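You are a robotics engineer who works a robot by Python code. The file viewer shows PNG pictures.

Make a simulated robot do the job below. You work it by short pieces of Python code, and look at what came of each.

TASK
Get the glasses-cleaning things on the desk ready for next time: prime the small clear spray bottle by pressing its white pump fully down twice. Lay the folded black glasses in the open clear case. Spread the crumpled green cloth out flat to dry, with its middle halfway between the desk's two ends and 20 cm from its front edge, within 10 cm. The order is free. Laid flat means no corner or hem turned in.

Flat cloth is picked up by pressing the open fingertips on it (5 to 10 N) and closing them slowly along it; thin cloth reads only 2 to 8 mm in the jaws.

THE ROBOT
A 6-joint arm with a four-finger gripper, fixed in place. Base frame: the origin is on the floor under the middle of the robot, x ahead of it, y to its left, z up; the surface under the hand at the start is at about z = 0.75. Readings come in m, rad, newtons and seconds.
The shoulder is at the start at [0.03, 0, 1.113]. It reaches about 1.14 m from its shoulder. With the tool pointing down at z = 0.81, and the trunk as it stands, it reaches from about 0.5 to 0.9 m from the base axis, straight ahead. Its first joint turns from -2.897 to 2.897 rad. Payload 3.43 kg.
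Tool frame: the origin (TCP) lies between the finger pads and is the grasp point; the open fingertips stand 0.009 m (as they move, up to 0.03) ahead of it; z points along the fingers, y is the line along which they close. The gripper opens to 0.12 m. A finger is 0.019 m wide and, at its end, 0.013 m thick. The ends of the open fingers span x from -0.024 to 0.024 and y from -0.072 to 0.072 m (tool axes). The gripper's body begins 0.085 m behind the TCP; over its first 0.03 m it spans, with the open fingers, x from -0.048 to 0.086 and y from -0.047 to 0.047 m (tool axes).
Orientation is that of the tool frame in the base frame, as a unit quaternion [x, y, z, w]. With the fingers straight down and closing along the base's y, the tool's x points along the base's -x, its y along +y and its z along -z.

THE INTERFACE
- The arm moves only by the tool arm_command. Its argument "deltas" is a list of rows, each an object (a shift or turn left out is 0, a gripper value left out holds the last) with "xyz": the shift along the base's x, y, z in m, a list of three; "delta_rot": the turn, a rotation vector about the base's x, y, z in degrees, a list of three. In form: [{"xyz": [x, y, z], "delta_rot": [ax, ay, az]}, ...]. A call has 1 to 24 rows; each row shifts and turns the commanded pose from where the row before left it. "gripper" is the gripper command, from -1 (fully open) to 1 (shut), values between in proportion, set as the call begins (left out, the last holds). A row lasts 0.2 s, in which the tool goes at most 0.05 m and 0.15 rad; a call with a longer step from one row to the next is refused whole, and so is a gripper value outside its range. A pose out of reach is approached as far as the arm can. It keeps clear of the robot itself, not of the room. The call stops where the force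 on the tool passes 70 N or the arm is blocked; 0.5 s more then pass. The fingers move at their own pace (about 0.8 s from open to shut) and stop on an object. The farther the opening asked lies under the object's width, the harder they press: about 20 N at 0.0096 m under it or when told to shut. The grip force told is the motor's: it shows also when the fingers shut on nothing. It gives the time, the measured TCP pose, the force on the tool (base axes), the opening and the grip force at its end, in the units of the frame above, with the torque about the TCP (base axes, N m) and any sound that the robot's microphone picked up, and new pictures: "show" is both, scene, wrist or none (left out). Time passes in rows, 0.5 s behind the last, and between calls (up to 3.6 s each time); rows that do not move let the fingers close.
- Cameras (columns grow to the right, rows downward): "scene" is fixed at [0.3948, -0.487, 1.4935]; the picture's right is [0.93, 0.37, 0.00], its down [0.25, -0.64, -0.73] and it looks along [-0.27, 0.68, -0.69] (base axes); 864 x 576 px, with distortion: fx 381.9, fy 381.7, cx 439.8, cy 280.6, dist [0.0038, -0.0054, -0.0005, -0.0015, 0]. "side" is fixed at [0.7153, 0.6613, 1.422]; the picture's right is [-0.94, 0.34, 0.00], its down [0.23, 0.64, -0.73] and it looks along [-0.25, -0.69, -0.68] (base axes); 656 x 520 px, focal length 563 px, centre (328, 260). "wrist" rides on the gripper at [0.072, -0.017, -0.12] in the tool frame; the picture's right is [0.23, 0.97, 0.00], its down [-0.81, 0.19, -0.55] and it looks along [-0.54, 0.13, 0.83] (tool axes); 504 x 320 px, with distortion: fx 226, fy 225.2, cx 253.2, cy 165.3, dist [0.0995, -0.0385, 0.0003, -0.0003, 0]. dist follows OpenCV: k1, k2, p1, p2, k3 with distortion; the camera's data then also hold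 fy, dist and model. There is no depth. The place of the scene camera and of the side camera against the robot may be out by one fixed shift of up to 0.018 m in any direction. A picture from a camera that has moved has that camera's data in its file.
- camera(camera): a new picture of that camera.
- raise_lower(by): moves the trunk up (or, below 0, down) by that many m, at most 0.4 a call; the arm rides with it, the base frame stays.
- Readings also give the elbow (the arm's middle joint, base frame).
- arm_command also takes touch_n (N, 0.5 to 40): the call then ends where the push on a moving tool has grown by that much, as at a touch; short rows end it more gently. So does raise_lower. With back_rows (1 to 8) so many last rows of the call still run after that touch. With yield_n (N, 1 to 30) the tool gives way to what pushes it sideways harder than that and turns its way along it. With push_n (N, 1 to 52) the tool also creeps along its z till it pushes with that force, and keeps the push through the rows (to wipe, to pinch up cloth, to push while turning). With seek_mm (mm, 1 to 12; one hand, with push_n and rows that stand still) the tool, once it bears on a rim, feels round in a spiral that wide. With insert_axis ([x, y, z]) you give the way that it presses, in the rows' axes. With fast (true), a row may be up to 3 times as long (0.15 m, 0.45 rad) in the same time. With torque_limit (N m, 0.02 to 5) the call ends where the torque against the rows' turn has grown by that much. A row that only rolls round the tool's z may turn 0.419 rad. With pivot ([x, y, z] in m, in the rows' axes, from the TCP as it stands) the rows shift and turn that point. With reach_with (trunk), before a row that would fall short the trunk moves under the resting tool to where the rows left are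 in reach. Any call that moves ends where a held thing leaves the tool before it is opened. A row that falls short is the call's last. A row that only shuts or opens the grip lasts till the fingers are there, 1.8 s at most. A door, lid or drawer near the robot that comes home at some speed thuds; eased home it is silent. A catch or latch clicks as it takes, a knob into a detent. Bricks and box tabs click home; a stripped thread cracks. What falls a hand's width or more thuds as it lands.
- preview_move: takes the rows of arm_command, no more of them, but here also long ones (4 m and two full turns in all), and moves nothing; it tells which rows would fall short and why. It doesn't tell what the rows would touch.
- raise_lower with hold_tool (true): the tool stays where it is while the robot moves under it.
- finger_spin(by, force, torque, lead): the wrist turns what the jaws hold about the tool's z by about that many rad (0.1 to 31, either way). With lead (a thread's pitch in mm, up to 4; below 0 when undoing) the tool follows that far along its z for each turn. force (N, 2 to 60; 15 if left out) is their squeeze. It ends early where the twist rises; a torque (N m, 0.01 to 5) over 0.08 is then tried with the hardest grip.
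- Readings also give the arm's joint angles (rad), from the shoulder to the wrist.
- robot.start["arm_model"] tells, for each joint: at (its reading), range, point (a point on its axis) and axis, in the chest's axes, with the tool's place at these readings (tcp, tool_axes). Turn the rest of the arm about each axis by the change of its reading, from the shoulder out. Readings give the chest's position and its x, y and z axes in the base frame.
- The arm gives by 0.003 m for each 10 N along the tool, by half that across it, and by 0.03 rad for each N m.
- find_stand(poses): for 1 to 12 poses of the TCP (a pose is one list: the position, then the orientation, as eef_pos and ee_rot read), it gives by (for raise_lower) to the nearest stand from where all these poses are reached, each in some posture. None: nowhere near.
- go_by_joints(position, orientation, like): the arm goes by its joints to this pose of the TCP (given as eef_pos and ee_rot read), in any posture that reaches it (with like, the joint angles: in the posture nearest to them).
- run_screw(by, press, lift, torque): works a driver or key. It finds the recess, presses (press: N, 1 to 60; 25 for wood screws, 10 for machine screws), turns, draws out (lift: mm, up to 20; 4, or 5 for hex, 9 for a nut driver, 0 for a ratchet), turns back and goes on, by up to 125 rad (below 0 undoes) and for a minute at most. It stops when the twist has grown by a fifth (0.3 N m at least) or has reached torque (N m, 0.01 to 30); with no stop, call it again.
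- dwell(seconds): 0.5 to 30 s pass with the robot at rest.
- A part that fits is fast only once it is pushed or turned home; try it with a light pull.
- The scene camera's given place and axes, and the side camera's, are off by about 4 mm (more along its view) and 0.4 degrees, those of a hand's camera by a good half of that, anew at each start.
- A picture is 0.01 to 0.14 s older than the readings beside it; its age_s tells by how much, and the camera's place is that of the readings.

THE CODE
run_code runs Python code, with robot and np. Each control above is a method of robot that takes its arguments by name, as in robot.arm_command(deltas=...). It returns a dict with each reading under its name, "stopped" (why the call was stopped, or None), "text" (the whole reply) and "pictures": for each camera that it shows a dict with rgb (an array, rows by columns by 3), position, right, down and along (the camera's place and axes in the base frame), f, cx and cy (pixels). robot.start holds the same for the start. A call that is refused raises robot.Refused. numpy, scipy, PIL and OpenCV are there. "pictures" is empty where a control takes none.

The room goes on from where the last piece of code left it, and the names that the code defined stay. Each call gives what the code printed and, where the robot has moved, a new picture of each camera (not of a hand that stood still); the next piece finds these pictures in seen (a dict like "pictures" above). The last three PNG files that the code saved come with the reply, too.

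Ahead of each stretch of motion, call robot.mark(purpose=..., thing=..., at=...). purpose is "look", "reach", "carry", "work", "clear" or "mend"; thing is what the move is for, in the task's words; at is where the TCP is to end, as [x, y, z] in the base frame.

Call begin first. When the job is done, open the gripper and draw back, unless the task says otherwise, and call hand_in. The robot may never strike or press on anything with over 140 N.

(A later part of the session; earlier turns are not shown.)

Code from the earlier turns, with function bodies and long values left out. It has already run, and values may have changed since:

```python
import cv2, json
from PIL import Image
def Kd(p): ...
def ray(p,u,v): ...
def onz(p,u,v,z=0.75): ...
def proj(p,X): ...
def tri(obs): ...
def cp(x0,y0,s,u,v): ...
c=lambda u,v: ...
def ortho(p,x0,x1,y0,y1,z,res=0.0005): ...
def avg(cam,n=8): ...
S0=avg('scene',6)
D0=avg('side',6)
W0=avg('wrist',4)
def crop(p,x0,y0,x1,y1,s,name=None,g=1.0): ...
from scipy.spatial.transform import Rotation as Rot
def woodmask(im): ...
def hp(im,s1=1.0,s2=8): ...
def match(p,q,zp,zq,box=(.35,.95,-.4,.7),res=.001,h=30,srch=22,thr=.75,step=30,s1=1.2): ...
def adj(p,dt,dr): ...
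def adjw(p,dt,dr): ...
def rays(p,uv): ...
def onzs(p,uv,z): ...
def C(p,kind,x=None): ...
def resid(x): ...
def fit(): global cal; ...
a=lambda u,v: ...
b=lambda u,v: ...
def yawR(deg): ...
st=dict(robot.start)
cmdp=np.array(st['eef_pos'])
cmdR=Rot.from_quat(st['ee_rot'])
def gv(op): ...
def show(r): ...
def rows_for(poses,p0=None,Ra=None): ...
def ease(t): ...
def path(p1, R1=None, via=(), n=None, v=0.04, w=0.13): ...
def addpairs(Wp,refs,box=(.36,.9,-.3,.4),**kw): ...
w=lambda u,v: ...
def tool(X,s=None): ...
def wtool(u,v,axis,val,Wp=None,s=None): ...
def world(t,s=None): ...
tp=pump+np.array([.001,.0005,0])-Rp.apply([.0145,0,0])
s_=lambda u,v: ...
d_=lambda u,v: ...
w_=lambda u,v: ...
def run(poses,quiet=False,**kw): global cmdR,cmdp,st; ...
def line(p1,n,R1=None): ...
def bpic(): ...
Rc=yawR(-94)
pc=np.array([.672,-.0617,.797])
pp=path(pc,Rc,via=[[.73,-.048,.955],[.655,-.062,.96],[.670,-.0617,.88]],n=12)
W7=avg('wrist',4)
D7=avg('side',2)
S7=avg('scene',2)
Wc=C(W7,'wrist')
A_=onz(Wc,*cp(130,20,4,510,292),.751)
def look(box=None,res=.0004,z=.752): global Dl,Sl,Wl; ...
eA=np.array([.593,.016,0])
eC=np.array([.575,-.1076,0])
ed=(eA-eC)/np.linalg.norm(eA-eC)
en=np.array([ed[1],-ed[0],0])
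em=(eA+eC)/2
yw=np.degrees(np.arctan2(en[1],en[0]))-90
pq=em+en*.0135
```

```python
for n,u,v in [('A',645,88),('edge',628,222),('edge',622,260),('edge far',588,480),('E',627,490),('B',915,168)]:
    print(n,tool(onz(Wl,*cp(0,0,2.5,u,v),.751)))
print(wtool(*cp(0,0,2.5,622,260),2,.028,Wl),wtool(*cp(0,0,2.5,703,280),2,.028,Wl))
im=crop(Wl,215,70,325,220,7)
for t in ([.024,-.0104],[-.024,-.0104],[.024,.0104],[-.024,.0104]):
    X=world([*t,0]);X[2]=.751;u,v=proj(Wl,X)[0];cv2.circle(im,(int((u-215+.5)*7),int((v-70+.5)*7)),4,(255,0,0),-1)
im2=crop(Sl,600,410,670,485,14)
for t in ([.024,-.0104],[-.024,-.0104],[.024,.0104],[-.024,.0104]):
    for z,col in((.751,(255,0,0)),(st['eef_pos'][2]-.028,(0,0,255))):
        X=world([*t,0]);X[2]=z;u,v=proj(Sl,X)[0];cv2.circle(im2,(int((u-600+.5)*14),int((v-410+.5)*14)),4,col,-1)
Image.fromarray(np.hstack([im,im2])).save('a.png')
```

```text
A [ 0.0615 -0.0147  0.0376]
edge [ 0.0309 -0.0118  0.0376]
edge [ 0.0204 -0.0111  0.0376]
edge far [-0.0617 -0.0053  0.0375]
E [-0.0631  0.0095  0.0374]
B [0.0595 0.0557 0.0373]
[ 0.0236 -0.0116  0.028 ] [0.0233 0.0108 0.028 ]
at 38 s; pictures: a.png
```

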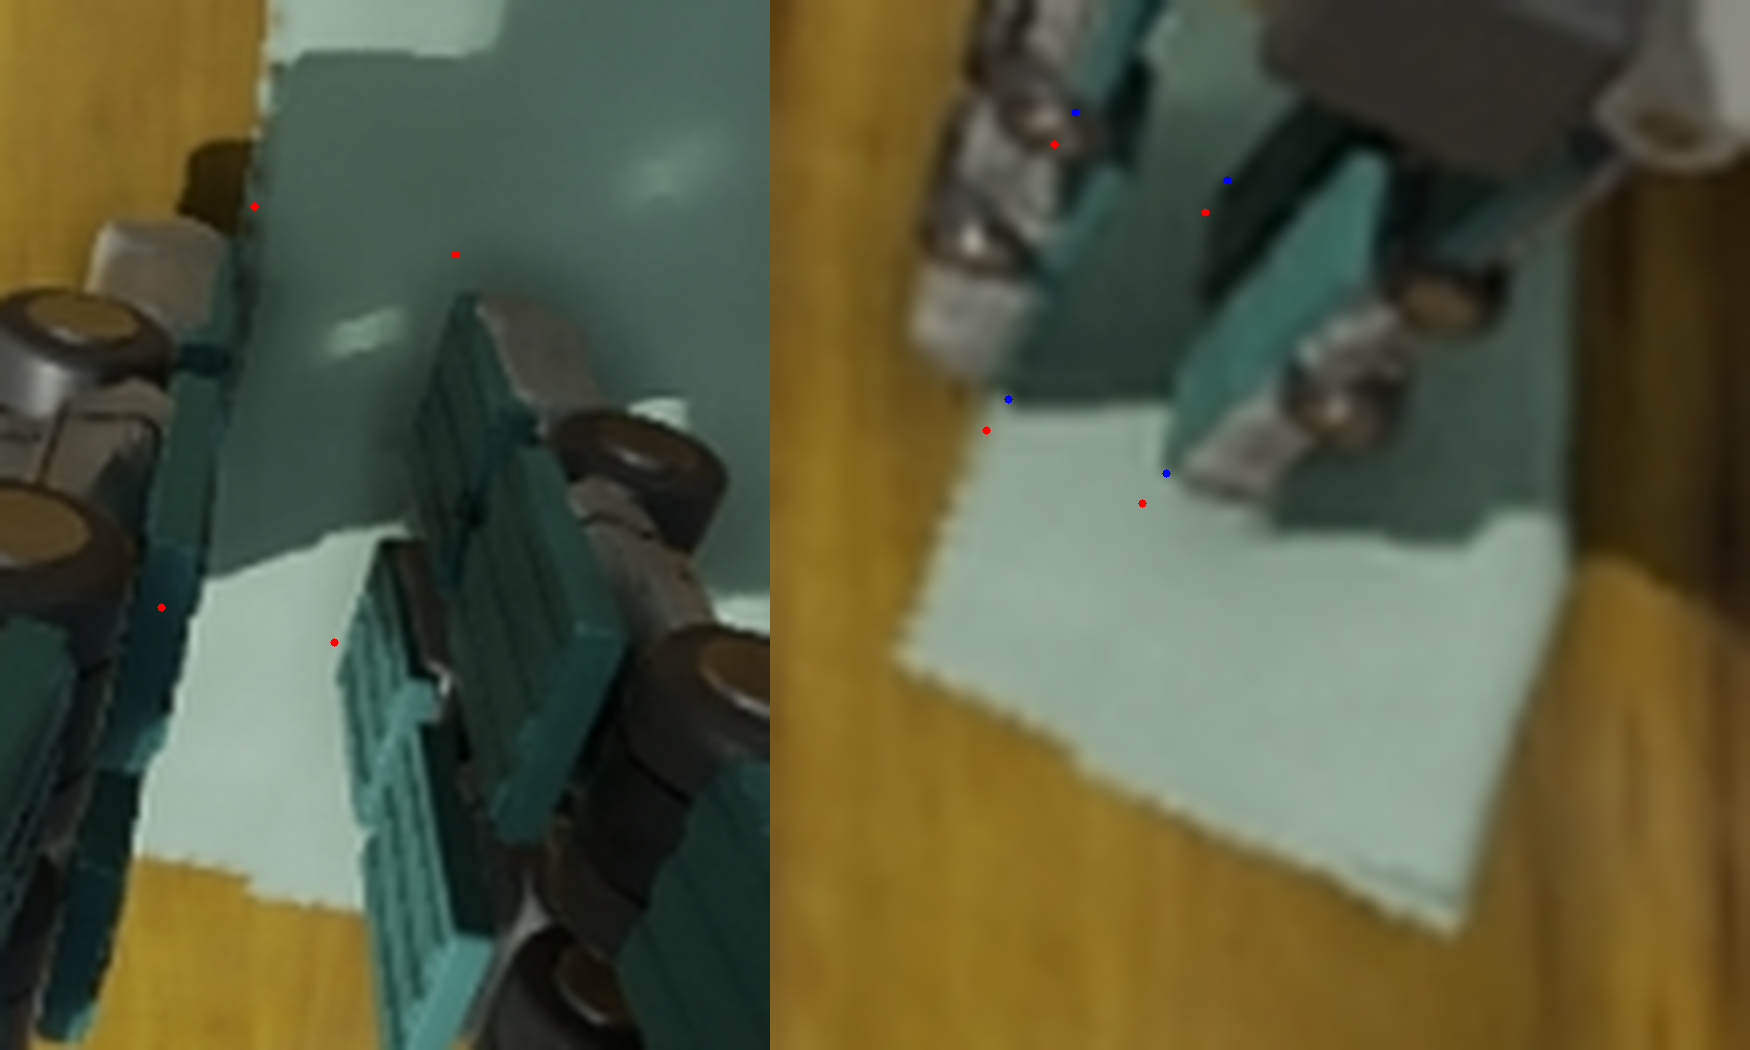

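```python
q=np.array(st['eef_pos'])+en*.002;q[2]=.771
robot.mark(purpose='reach',thing='crumpled green cloth',at=[float(q[0]),float(q[1]),.78])
q1=q.copy();q1[2]=.786
run([(q1,cmdR)]+[(np.array([q[0],q[1],z]),cmdR) for z in(.783,.780,.777,.774,.771)],touch_n=4.0)
run(line(cmdp,2),push_n=7,gripper=gv(.0165))
run(line(cmdp,1),push_n=7,gripper=gv(.012))
m1=crop(robot.camera(camera='wrist')['pictures']['wrist'],200,20,380,220,4,g=.8)
run(line(cmdp,1),push_n=7,gripper=gv(.007))
run(line(cmdp,2),push_n=7,gripper=1.0)
look((.53,.70,-.14,.05))
Image.fromarray(np.hstack([m1,crop(Wl,200,20,380,220,4,g=.8)])).save('c.png')
```

```text
{'stopped': "stopped in row 4: the force on the tool changed by as much as was asked; the commanded pose now lies on the row's line, as far along as the tool got", 'clock': 39.5, 'eef_pos': [0.5995, -0.0481, 0.7826], 'ee_rot': [0.756, 0.654, 0.0, -0.001], 'force': [-0.1, 0.0, 2.2], 'ft_torque': [0.01, -0.06, 0.01], 'opening': 0.0208, 'gripper_force': 0.1}
   ['joint angles: [0.084, 0.874, 0.0, 2.738, 0.0, 1.569, 1.63]', "joints allow a turn about the tool's z of: [1.222, -4.538]", "stopped in row 4: the force on the tool changed by as much as was asked; the commanded pose now lies on the row's line, as far along as the tool got"]
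{'stopped': None, 'clock': 40.4, 'eef_pos': [0.6014, -0.0466, 0.7811], 'ee_rot': [0.757, 0.654, 0.001, 0.002], 'force': [1.8, 0.5, 6.6], 'ft_torque': [0.0, -0.13, 0.01], 'opening': 0.0169, 'gripper_force': 0.1}
   ['mean force: [1.2, -0.55, 6.33]', 'joint angles: [0.082, 0.874, 0.0, 2.742, -0.002, 1.564, 1.632]', "joints allow a turn about the tool's z of: [1.222, -4.538]"]
{'stopped': None, 'clock': 45.6, 'eef_pos': [0.6016, -0.0468, 0.7806], 'ee_rot': [0.757, 0.654, 0.002, 0.003], 'force': [1.3, 0.3, 7.0], 'ft_torque': [0.0, -0.11, 0.01], 'opening': 0.0115, 'gripper_force': 0.0}
   ['joint angles: [0.084, 0.876, 0.0, 2.744, -0.002, 1.56, 1.632]', "joints allow a turn about the tool's z of: [1.222, -4.538]"]
{'stopped': None, 'clock': 50.8, 'eef_pos': [0.6002, -0.0473, 0.7788], 'ee_rot': [0.756, 0.654, 0.001, 0.003], 'force': [1.7, -0.3, 6.9], 'ft_torque': [0.1, -0.14, 0.01], 'opening': 0.007, 'gripper_force': 0.0}
   ['joint angles: [0.082, 0.878, 0.0, 2.745, -0.002, 1.562, 1.634]', "joints allow a turn about the tool's z of: [1.222, -4.538]"]
{'stopped': None, 'clock': 52.1, 'eef_pos': [0.601, -0.0476, 0.7789], 'ee_rot': [0.756, 0.654, 0.002, 0.004], 'force': [1.3, 0.0, 7.8], 'ft_torque': [0.02, -0.1, -0.01], 'opening': 0.0018, 'gripper_force': 16.2}
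   ['mean force: [0.72, -0.19, 6.27]', 'joint angles: [0.082, 0.878, 0.0, 2.749, -0.002, 1.56, 1.634]', "joints allow a turn about the tool's z of: [1.222, -4.538]"]
box [ 0.53  0.7  -0.14  0.05]
at 52 s; pictures: scene, wrist, side, a.png, b.png, c.png
```

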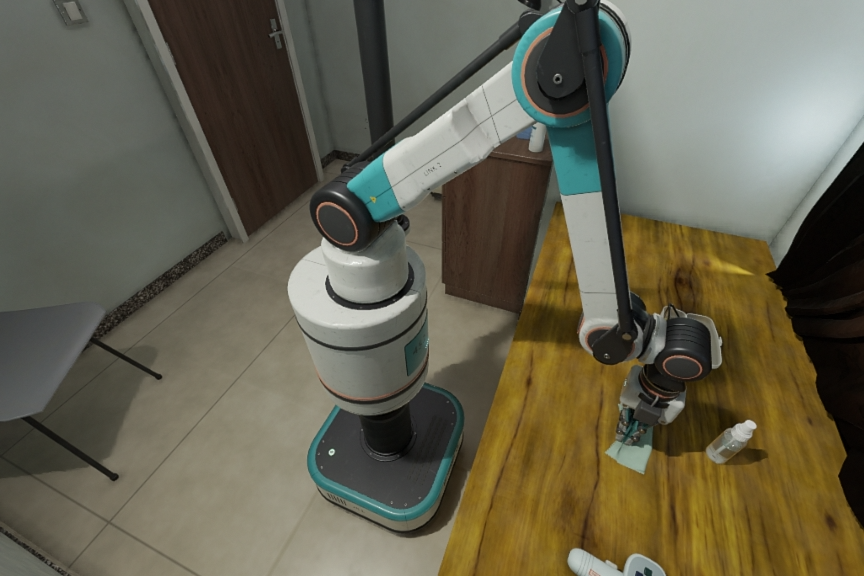

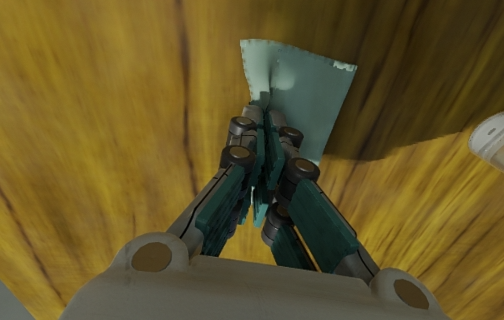

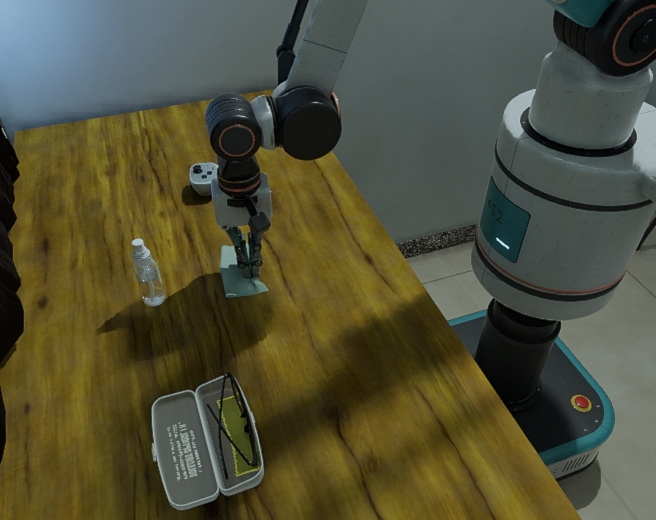

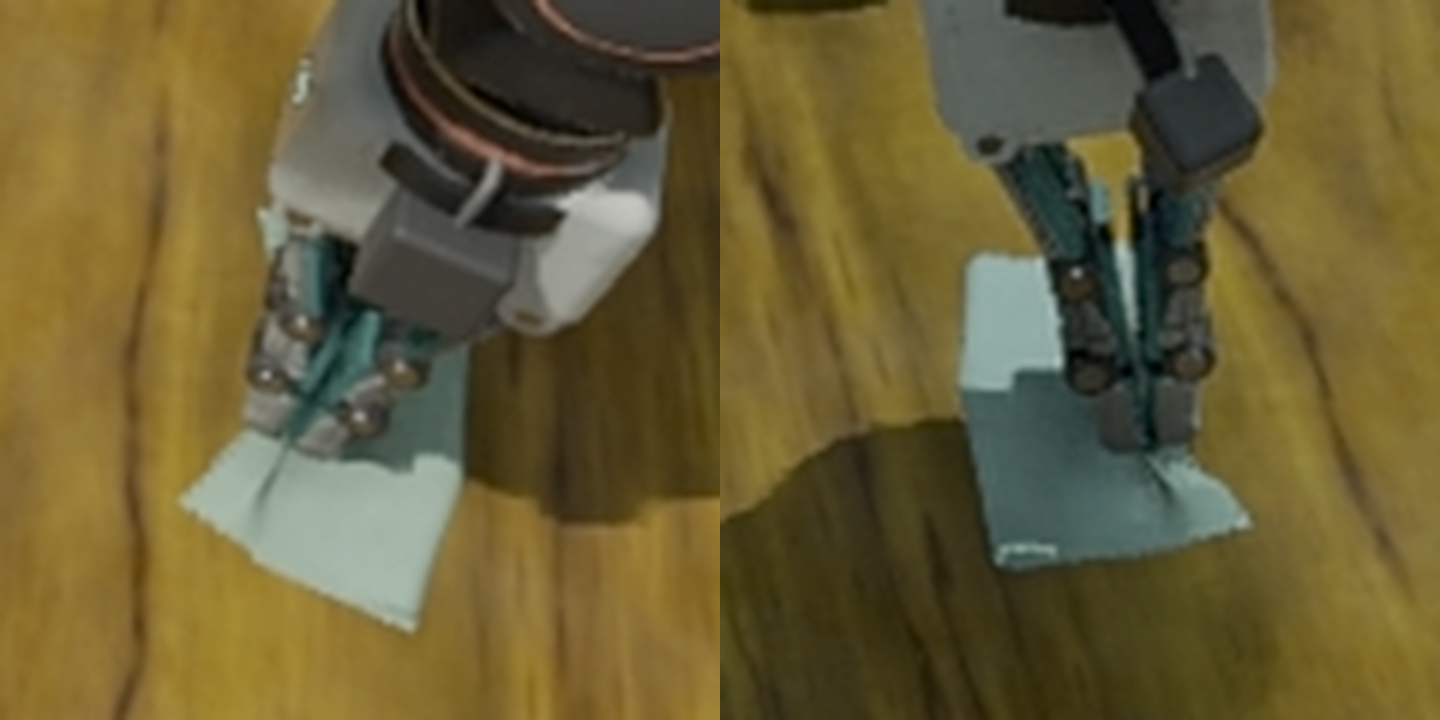

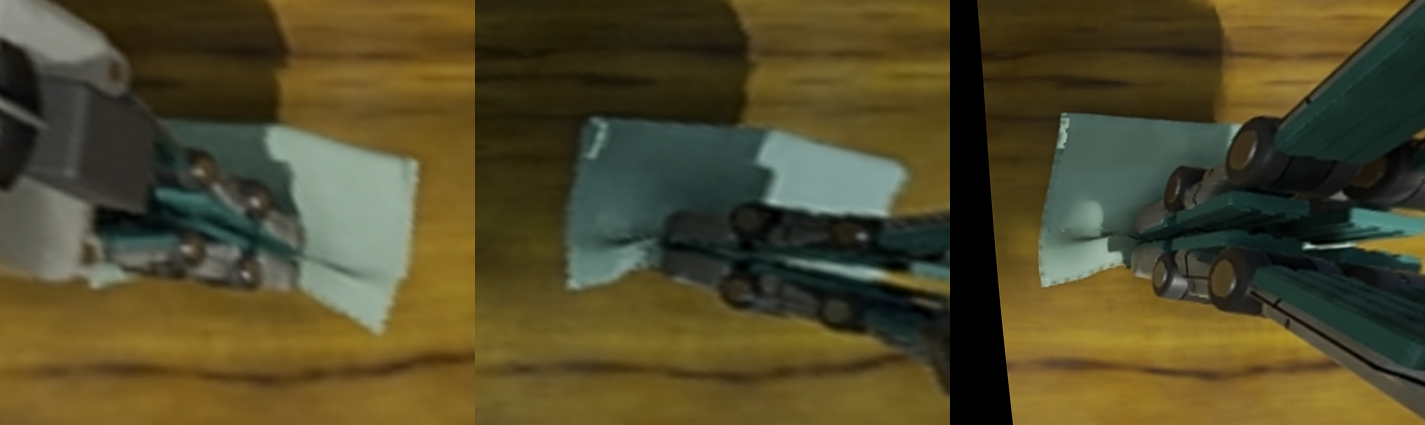

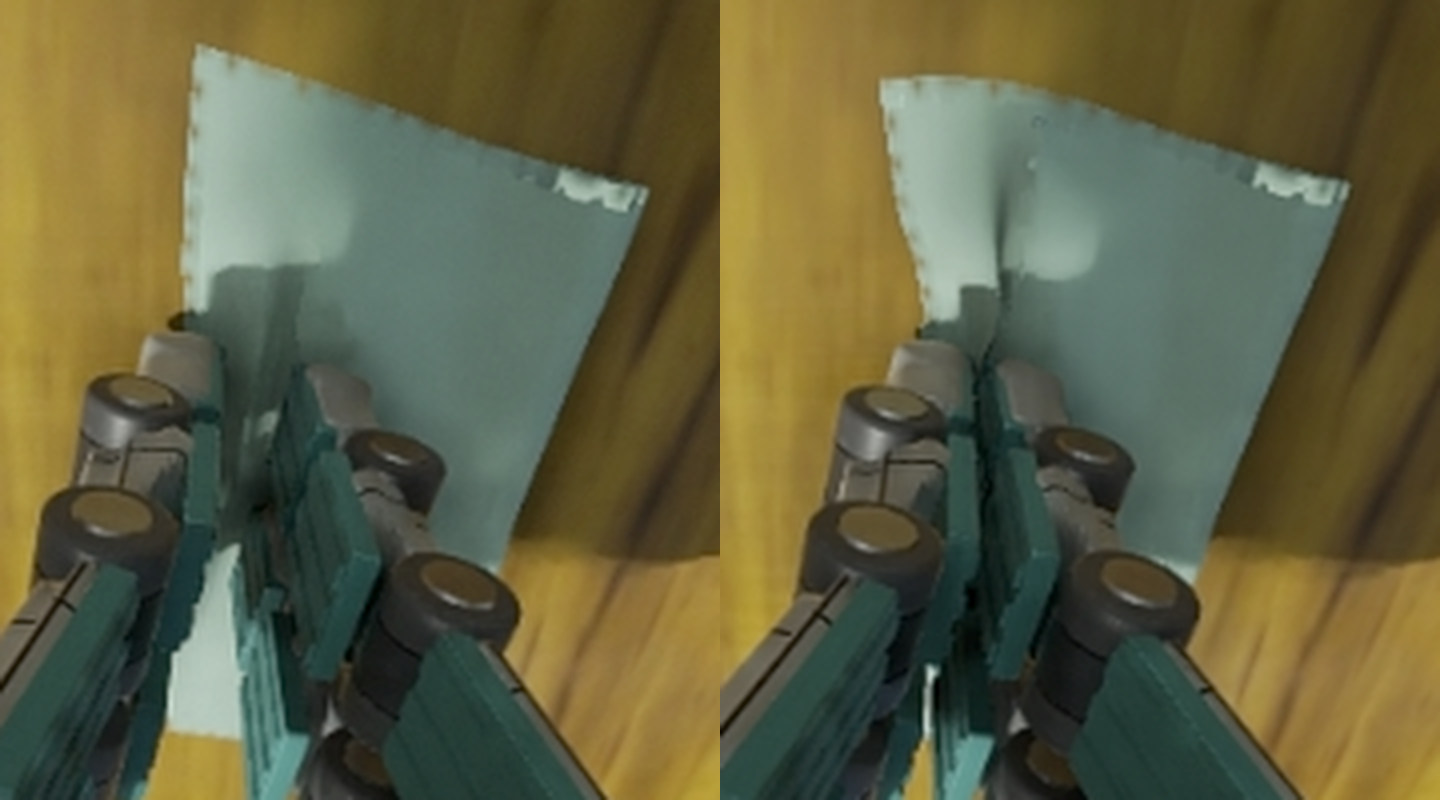

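```python
Sc,Dc,Wc=C(S0,'scene'),C(D0,'side'),C(W0,'wrist')
for nm,p,u,v in [('s far-left',Sc,556,202),('s far-right',Sc,768,241),('s front',Sc,438,575),('d corner',Dc,288,87),('d corner2',Dc,15,131),('d front',Dc,578,519),('w corner',Wc,482,104)]:
    print(nm,onz(p,u,v))
robot.mark(purpose='carry',thing='crumpled green cloth',at=[.612,.04,.895])
run(path([.612,.04,.895],via=[cmdp+[-.005,0,.085],[.603,-.02,.90]],n=13))
def look2():
    global Wl,Sl,Dl
    Wl=C(avg('wrist',3),'wrist');Sl=C(avg('scene',2),'scene');Dl=C(avg('side',2),'side')
    e=np.array(st['eef_pos']);c_=np.array([e[0]+.02,e[1],(e[2]+.72)/2]);ims=[]
    for p in (Sl,Dl):
        u,v=proj(p,c_)[0].astype(int);ims.append(crop(p,u-50,v-60,u+50,v+60,7,g=.8))
    Image.fromarray(np.hstack(ims)).save('a.png');crop(Wl,130,0,420,260,4,'c.png',.8)
look2()
```

```text
s far-left [0.3408 0.7671 0.75  ]
s far-right [1.0032 0.7761 0.75  ]
s front [ 0.3411 -0.3899  0.75  ]
d corner [ 0.3421 -0.674   0.75  ]
d corner2 [ 0.9975 -0.6796  0.75  ]
d front [0.3436 0.491  0.75  ]
w corner [0.3378 0.7733 0.75  ]
{'stopped': None, 'clock': 55.1, 'eef_pos': [0.6115, 0.0427, 0.893], 'ee_rot': [0.757, 0.654, 0.001, 0.0], 'force': [0.7, -0.5, 0.9], 'ft_torque': [-0.02, 0.02, 0.01], 'opening': 0.0018, 'gripper_force': 15.2}
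   ['joint angles: [-0.07, 0.642, 0.0, 2.499, 0.0, 1.567, 1.785]', "joints allow a turn about the tool's z of: [1.222, -4.712]"]
at 57 s; pictures: scene, wrist, side, a.png, c.png
```

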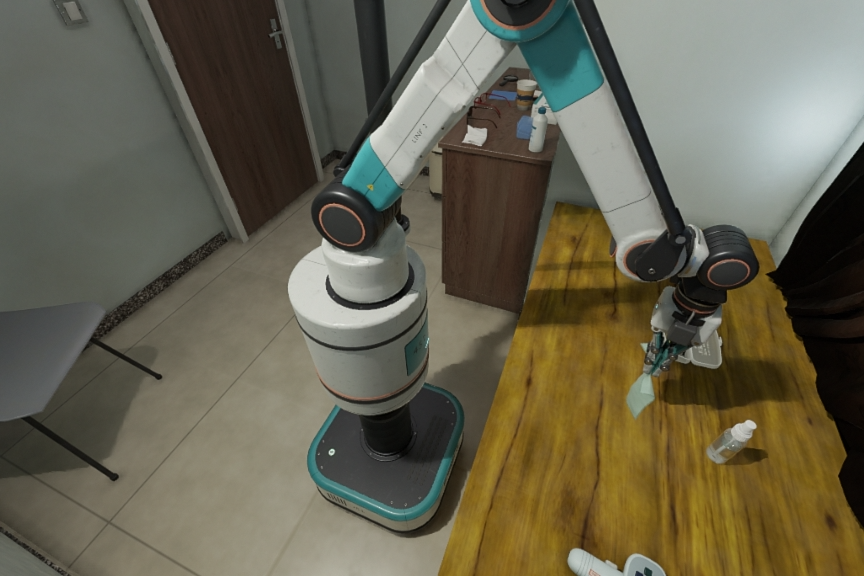

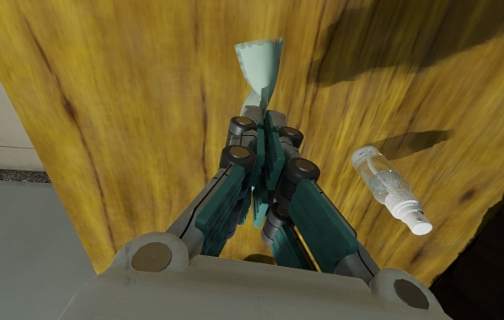

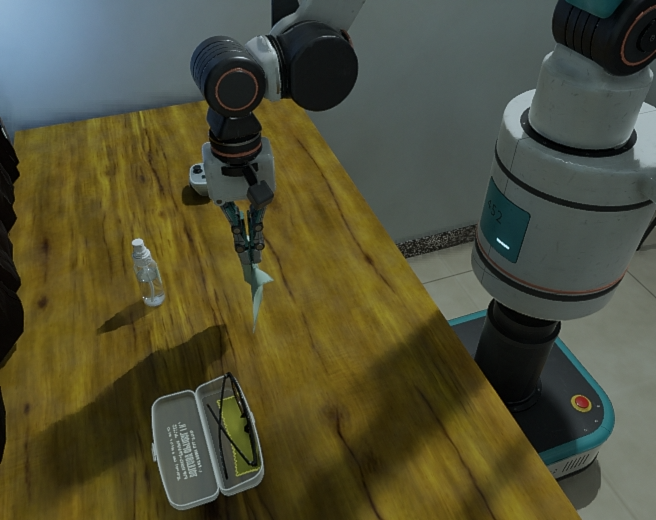

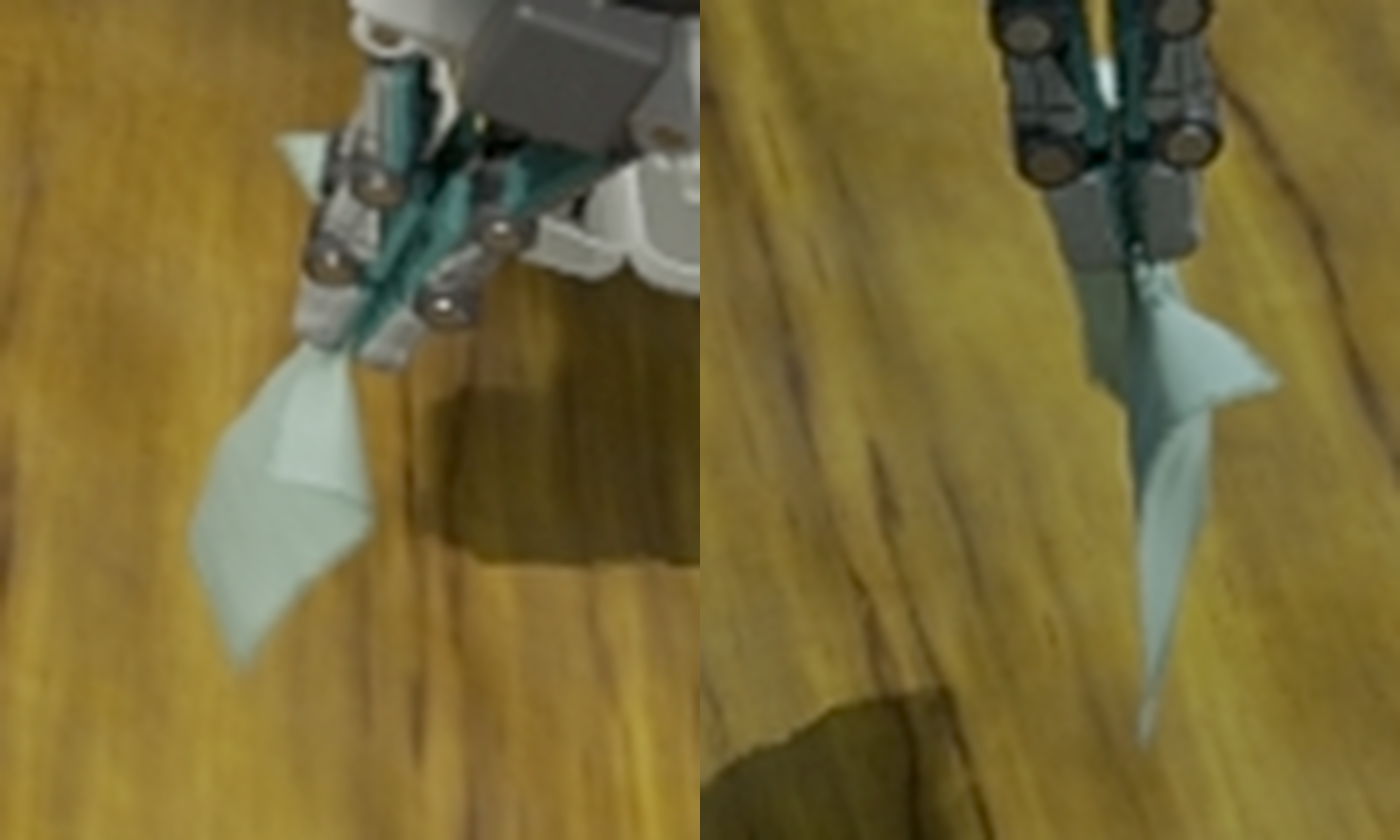

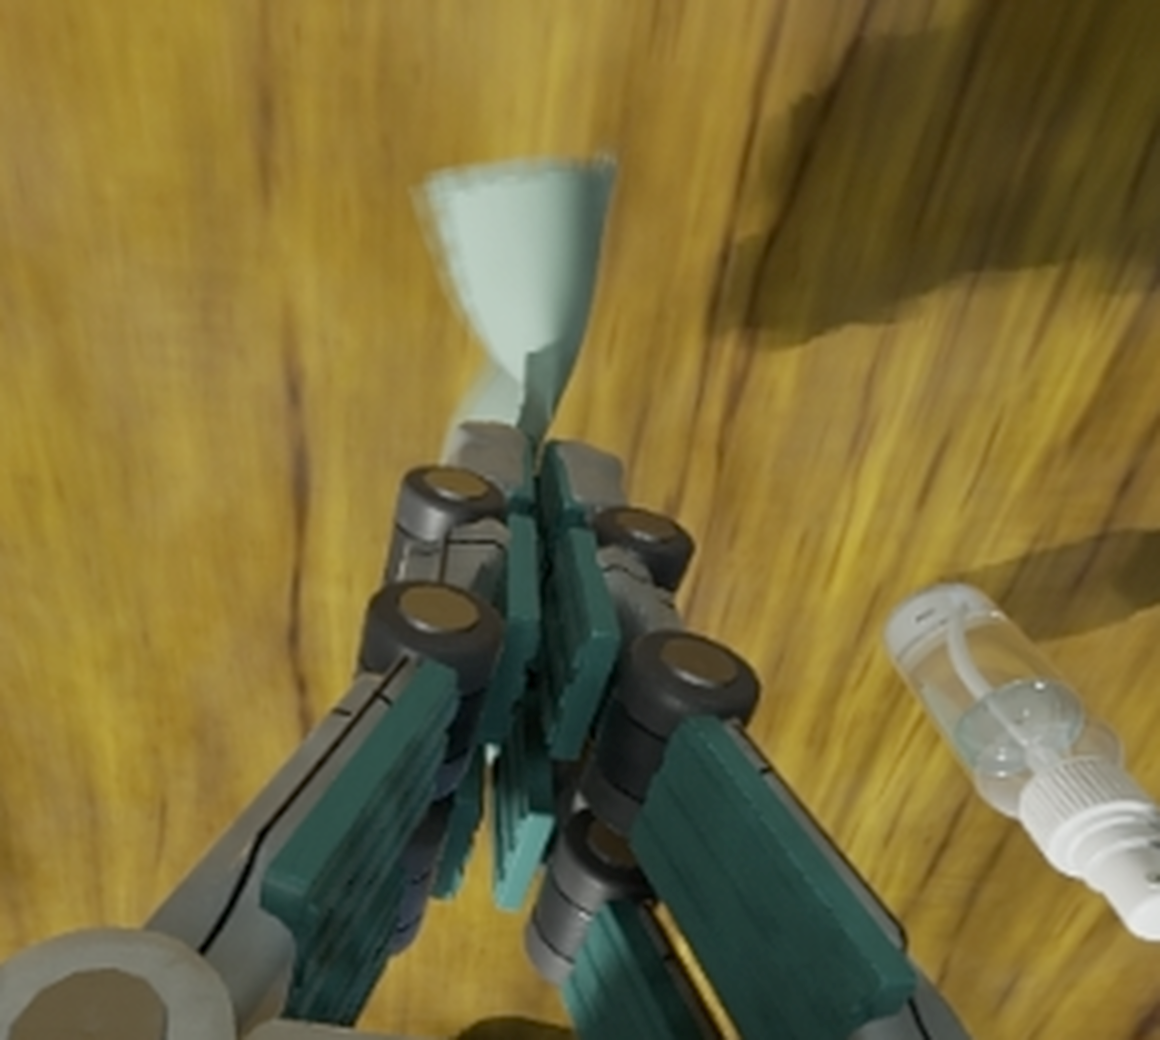

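```python
robot.mark(purpose='carry',thing='crumpled green cloth',at=[.53,.052,.779])
p0=cmdp.copy();p1=p0-en*.088;p1[2]=.800
print(p1)
run(path(p1,via=[p0-en*.02+[0,0,-.03],p1+en*.025+[0,0,.022]],n=14))
look2()
```

```text
[0.5249 0.0527 0.8   ]
{'stopped': None, 'clock': 60.1, 'eef_pos': [0.5249, 0.0541, 0.7985], 'ee_rot': [0.757, 0.654, 0.001, 0.0], 'force': [0.0, -0.1, 0.2], 'ft_torque': [0.0, -0.01, -0.02], 'opening': 0.0018, 'gripper_force': 16.3}
   ['joint angles: [-0.106, 0.768, 0.0, 2.864, 0.002, 1.567, 1.822]', "joints allow a turn about the tool's z of: [1.047, -4.712]"]
at 60 s; pictures: scene, wrist, side, a.png, c.png
```

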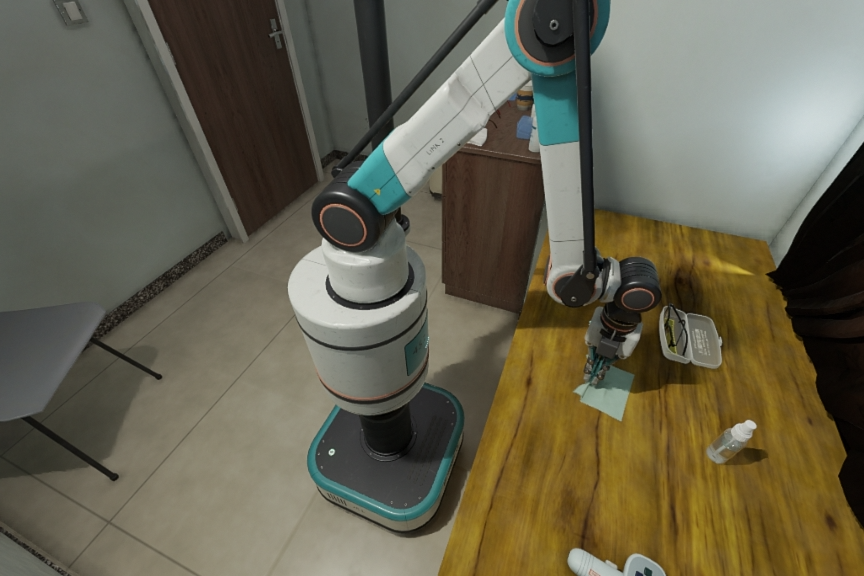

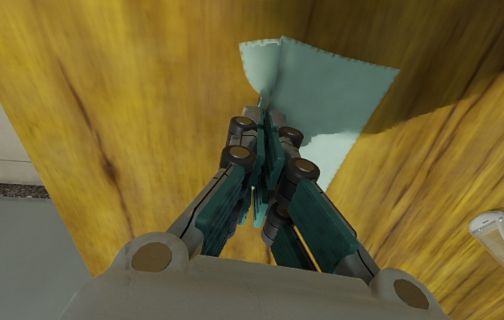

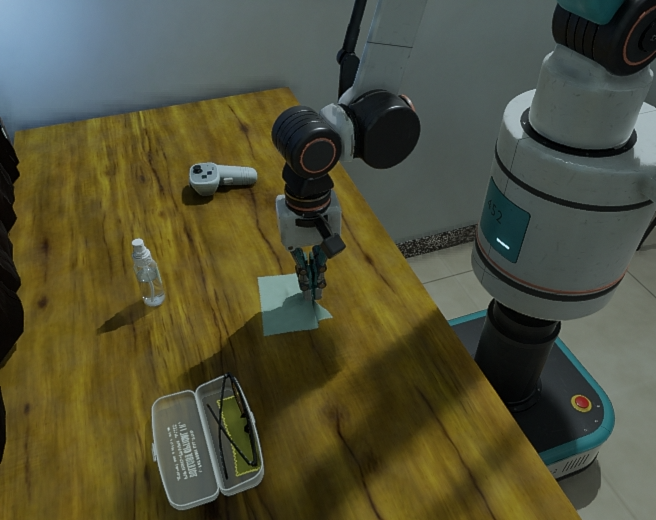

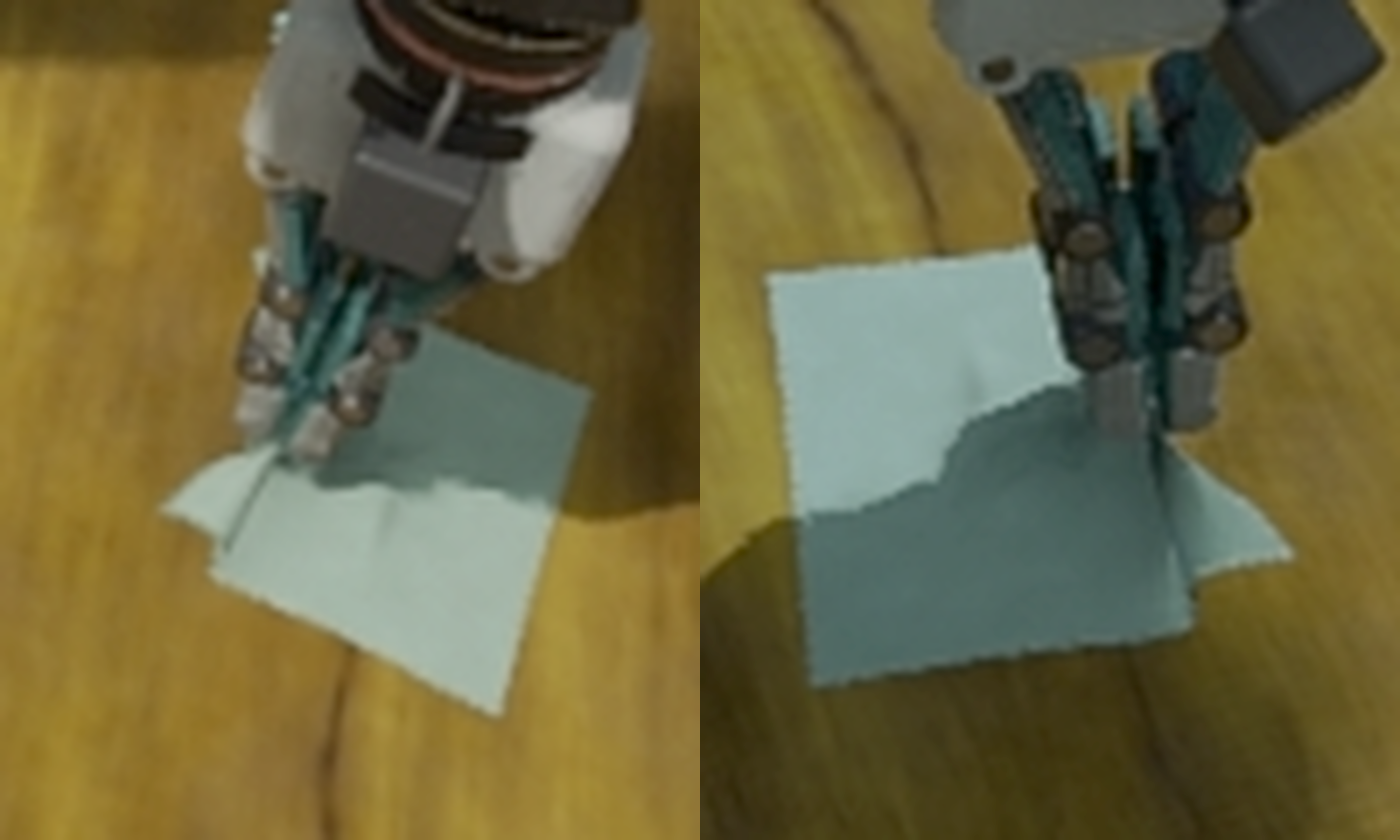

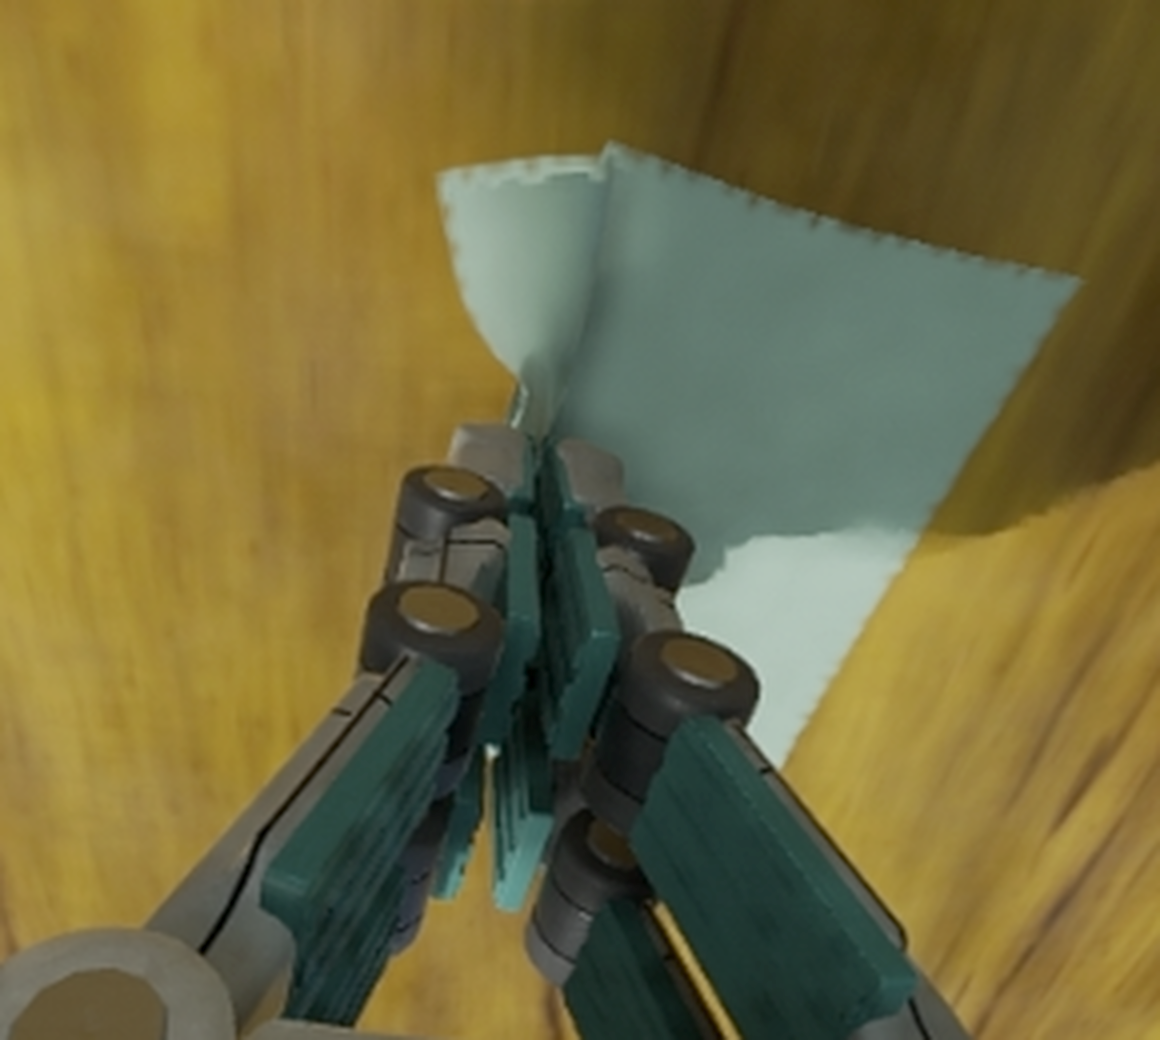

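```python
robot.mark(purpose='carry',thing='crumpled green cloth',at=[.511,.055,.779])
st=robot.raise_lower(by=-.07,hold_tool=True);show(st)
cmdp=np.array(st['eef_pos']);cmdR=Rot.from_quat(st['ee_rot'])
p0=cmdp.copy();Rw=yawR(yw)
def at(d,z):
    q=p0-en*d;q[2]=z;return (q,Rw)
pp=[at(.003,.797),at(.007,.7955),at(.011,.7935),at(.015,.791),at(.017,.788),at(.017,.785),at(.0155,.782),at(.014,.779),at(.0135,.776),at(.0135,.773),at(.0135,.771)]
run(pp,touch_n=3.5)
look2()
```

```text
{'stopped': None, 'clock': 61.9, 'eef_pos': [0.5245, 0.0537, 0.798], 'ee_rot': [0.757, 0.654, 0.001, 0.0], 'force': [-0.1, 0.5, 0.1], 'ft_torque': [0.04, 0.01, -0.01], 'opening': 0.0018, 'gripper_force': 16.1}
   ['joint angles: [-0.106, 0.585, 0.0, 2.698, 0.002, 1.567, 1.822]']
{'stopped': "stopped in row 10: the force on the tool changed by as much as was asked; the commanded pose now lies on the row's line, as far along as the tool got", 'clock': 64.5, 'eef_pos': [0.5106, 0.0565, 0.7797], 'ee_rot': [0.757, 0.654, 0.001, 0.0], 'force': [-0.1, 0.0, 1.6], 'ft_torque': [-0.01, 0.02, 0.02], 'opening': 0.0018, 'gripper_force': 15.8}
   ['joint angles: [-0.115, 0.621, 0.0, 2.77, 0.0, 1.567, 1.831]', "joints allow a turn about the tool's z of: [1.047, -4.712]", "stopped in row 10: the force on the tool changed by as much as was asked; the commanded pose now lies on the row's line, as far along as the tool got"]
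at 65 s; pictures: scene, wrist, side, a.png, c.png
```

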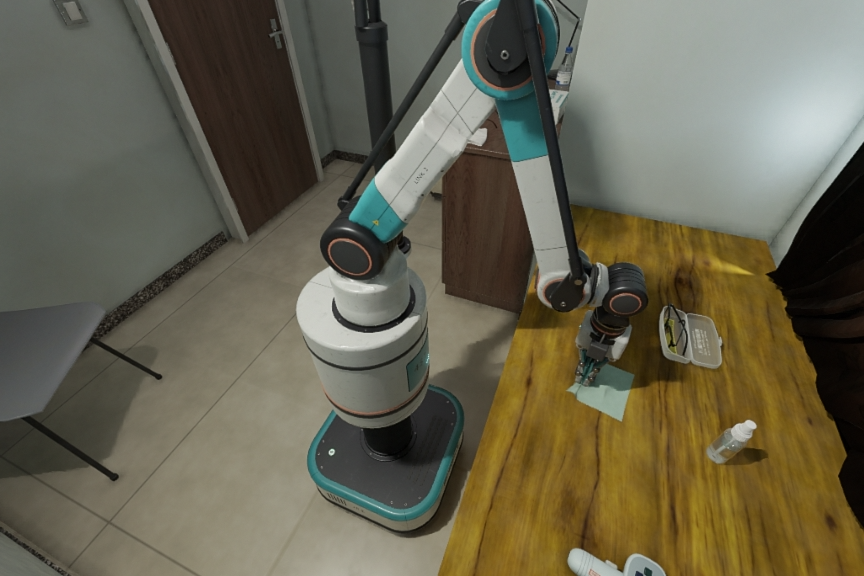

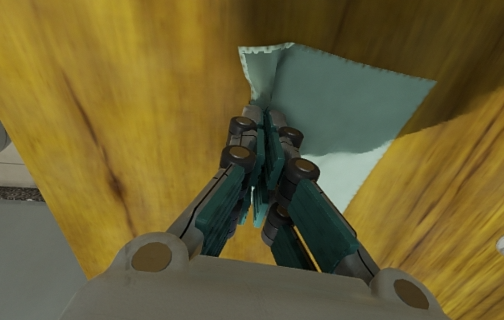

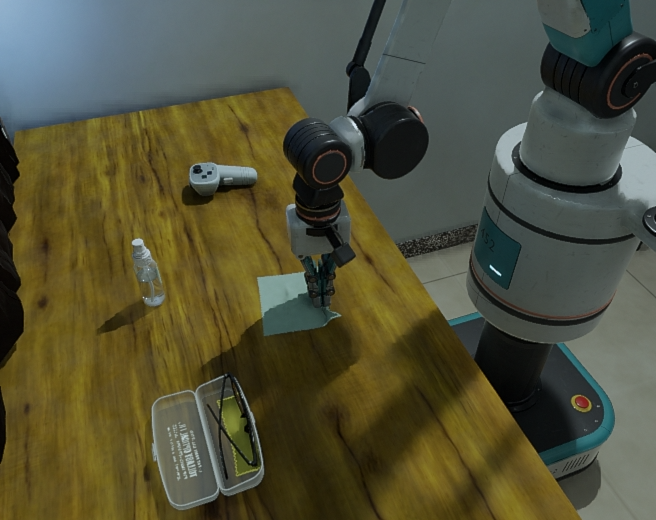

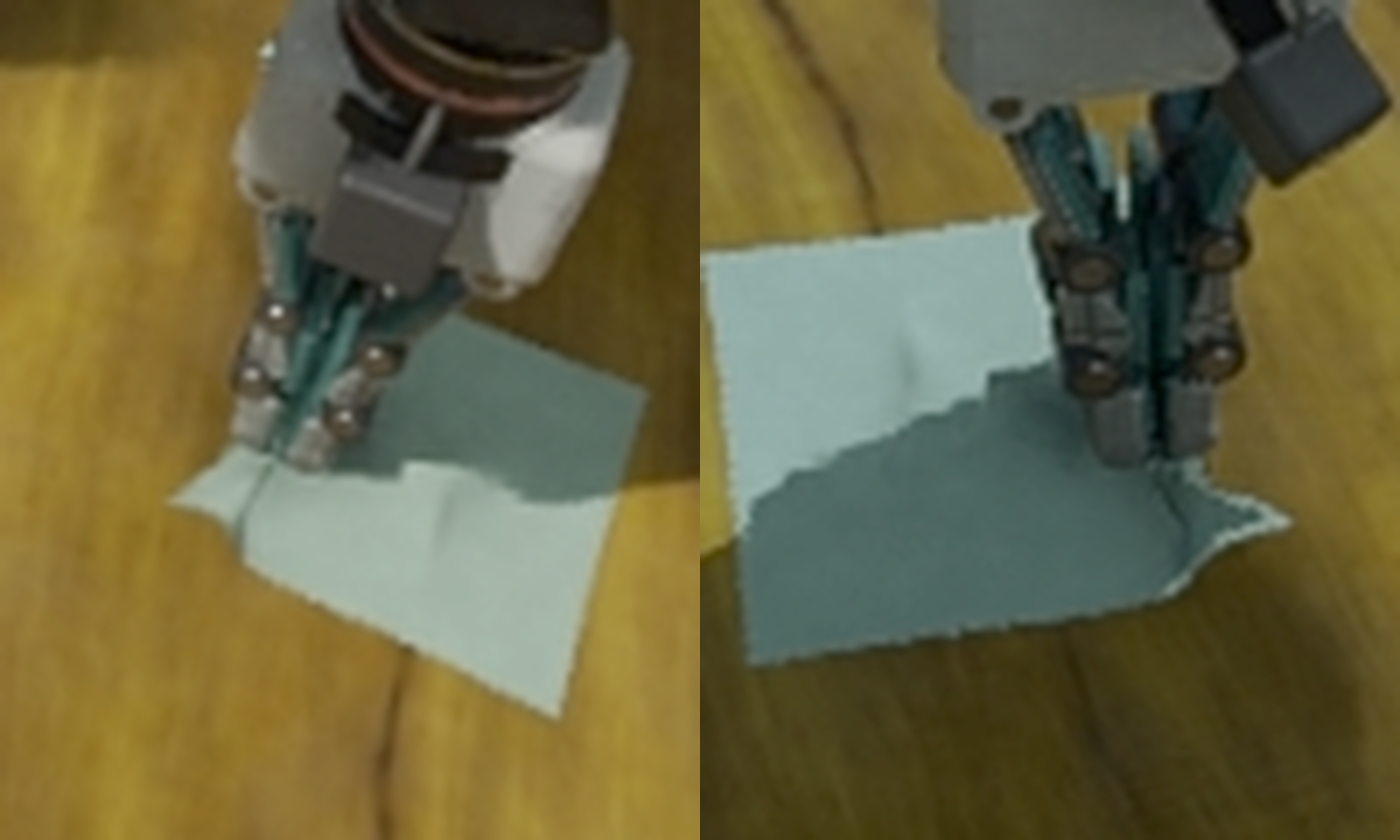

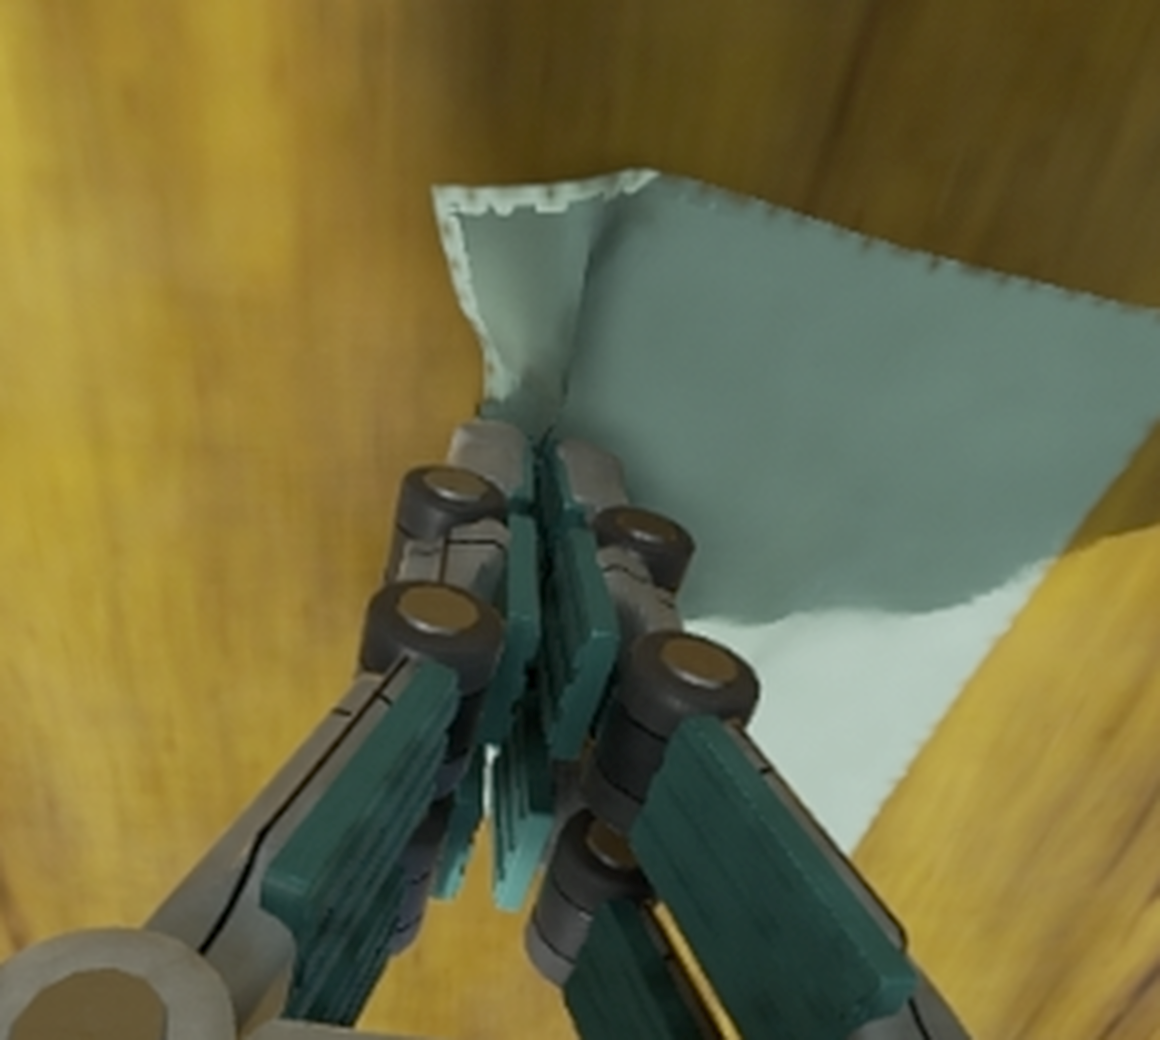

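```python
q=cmdp-en*.016
robot.mark(purpose='work',thing='crumpled green cloth',at=[float(v) for v in q])
run(line(q,4),push_n=4,gripper=gv(.022))
look((.46,.64,-.04,.14))
```

```text
{'stopped': None, 'clock': 65.7, 'eef_pos': [0.4961, 0.0584, 0.7809], 'ee_rot': [0.757, 0.654, 0.001, 0.001], 'force': [1.1, -0.5, 5.2], 'ft_torque': [-0.03, -0.03, -0.02], 'opening': 0.0218, 'gripper_force': 0.1}
   ['joint angles: [-0.122, 0.602, 0.0, 2.794, 0.0, 1.567, 1.838]', "joints allow a turn about the tool's z of: [1.047, -4.712]"]
box [ 0.46  0.64 -0.04  0.14]
at 66 s; pictures: scene, wrist, side, a.png, b.png, c.png
```

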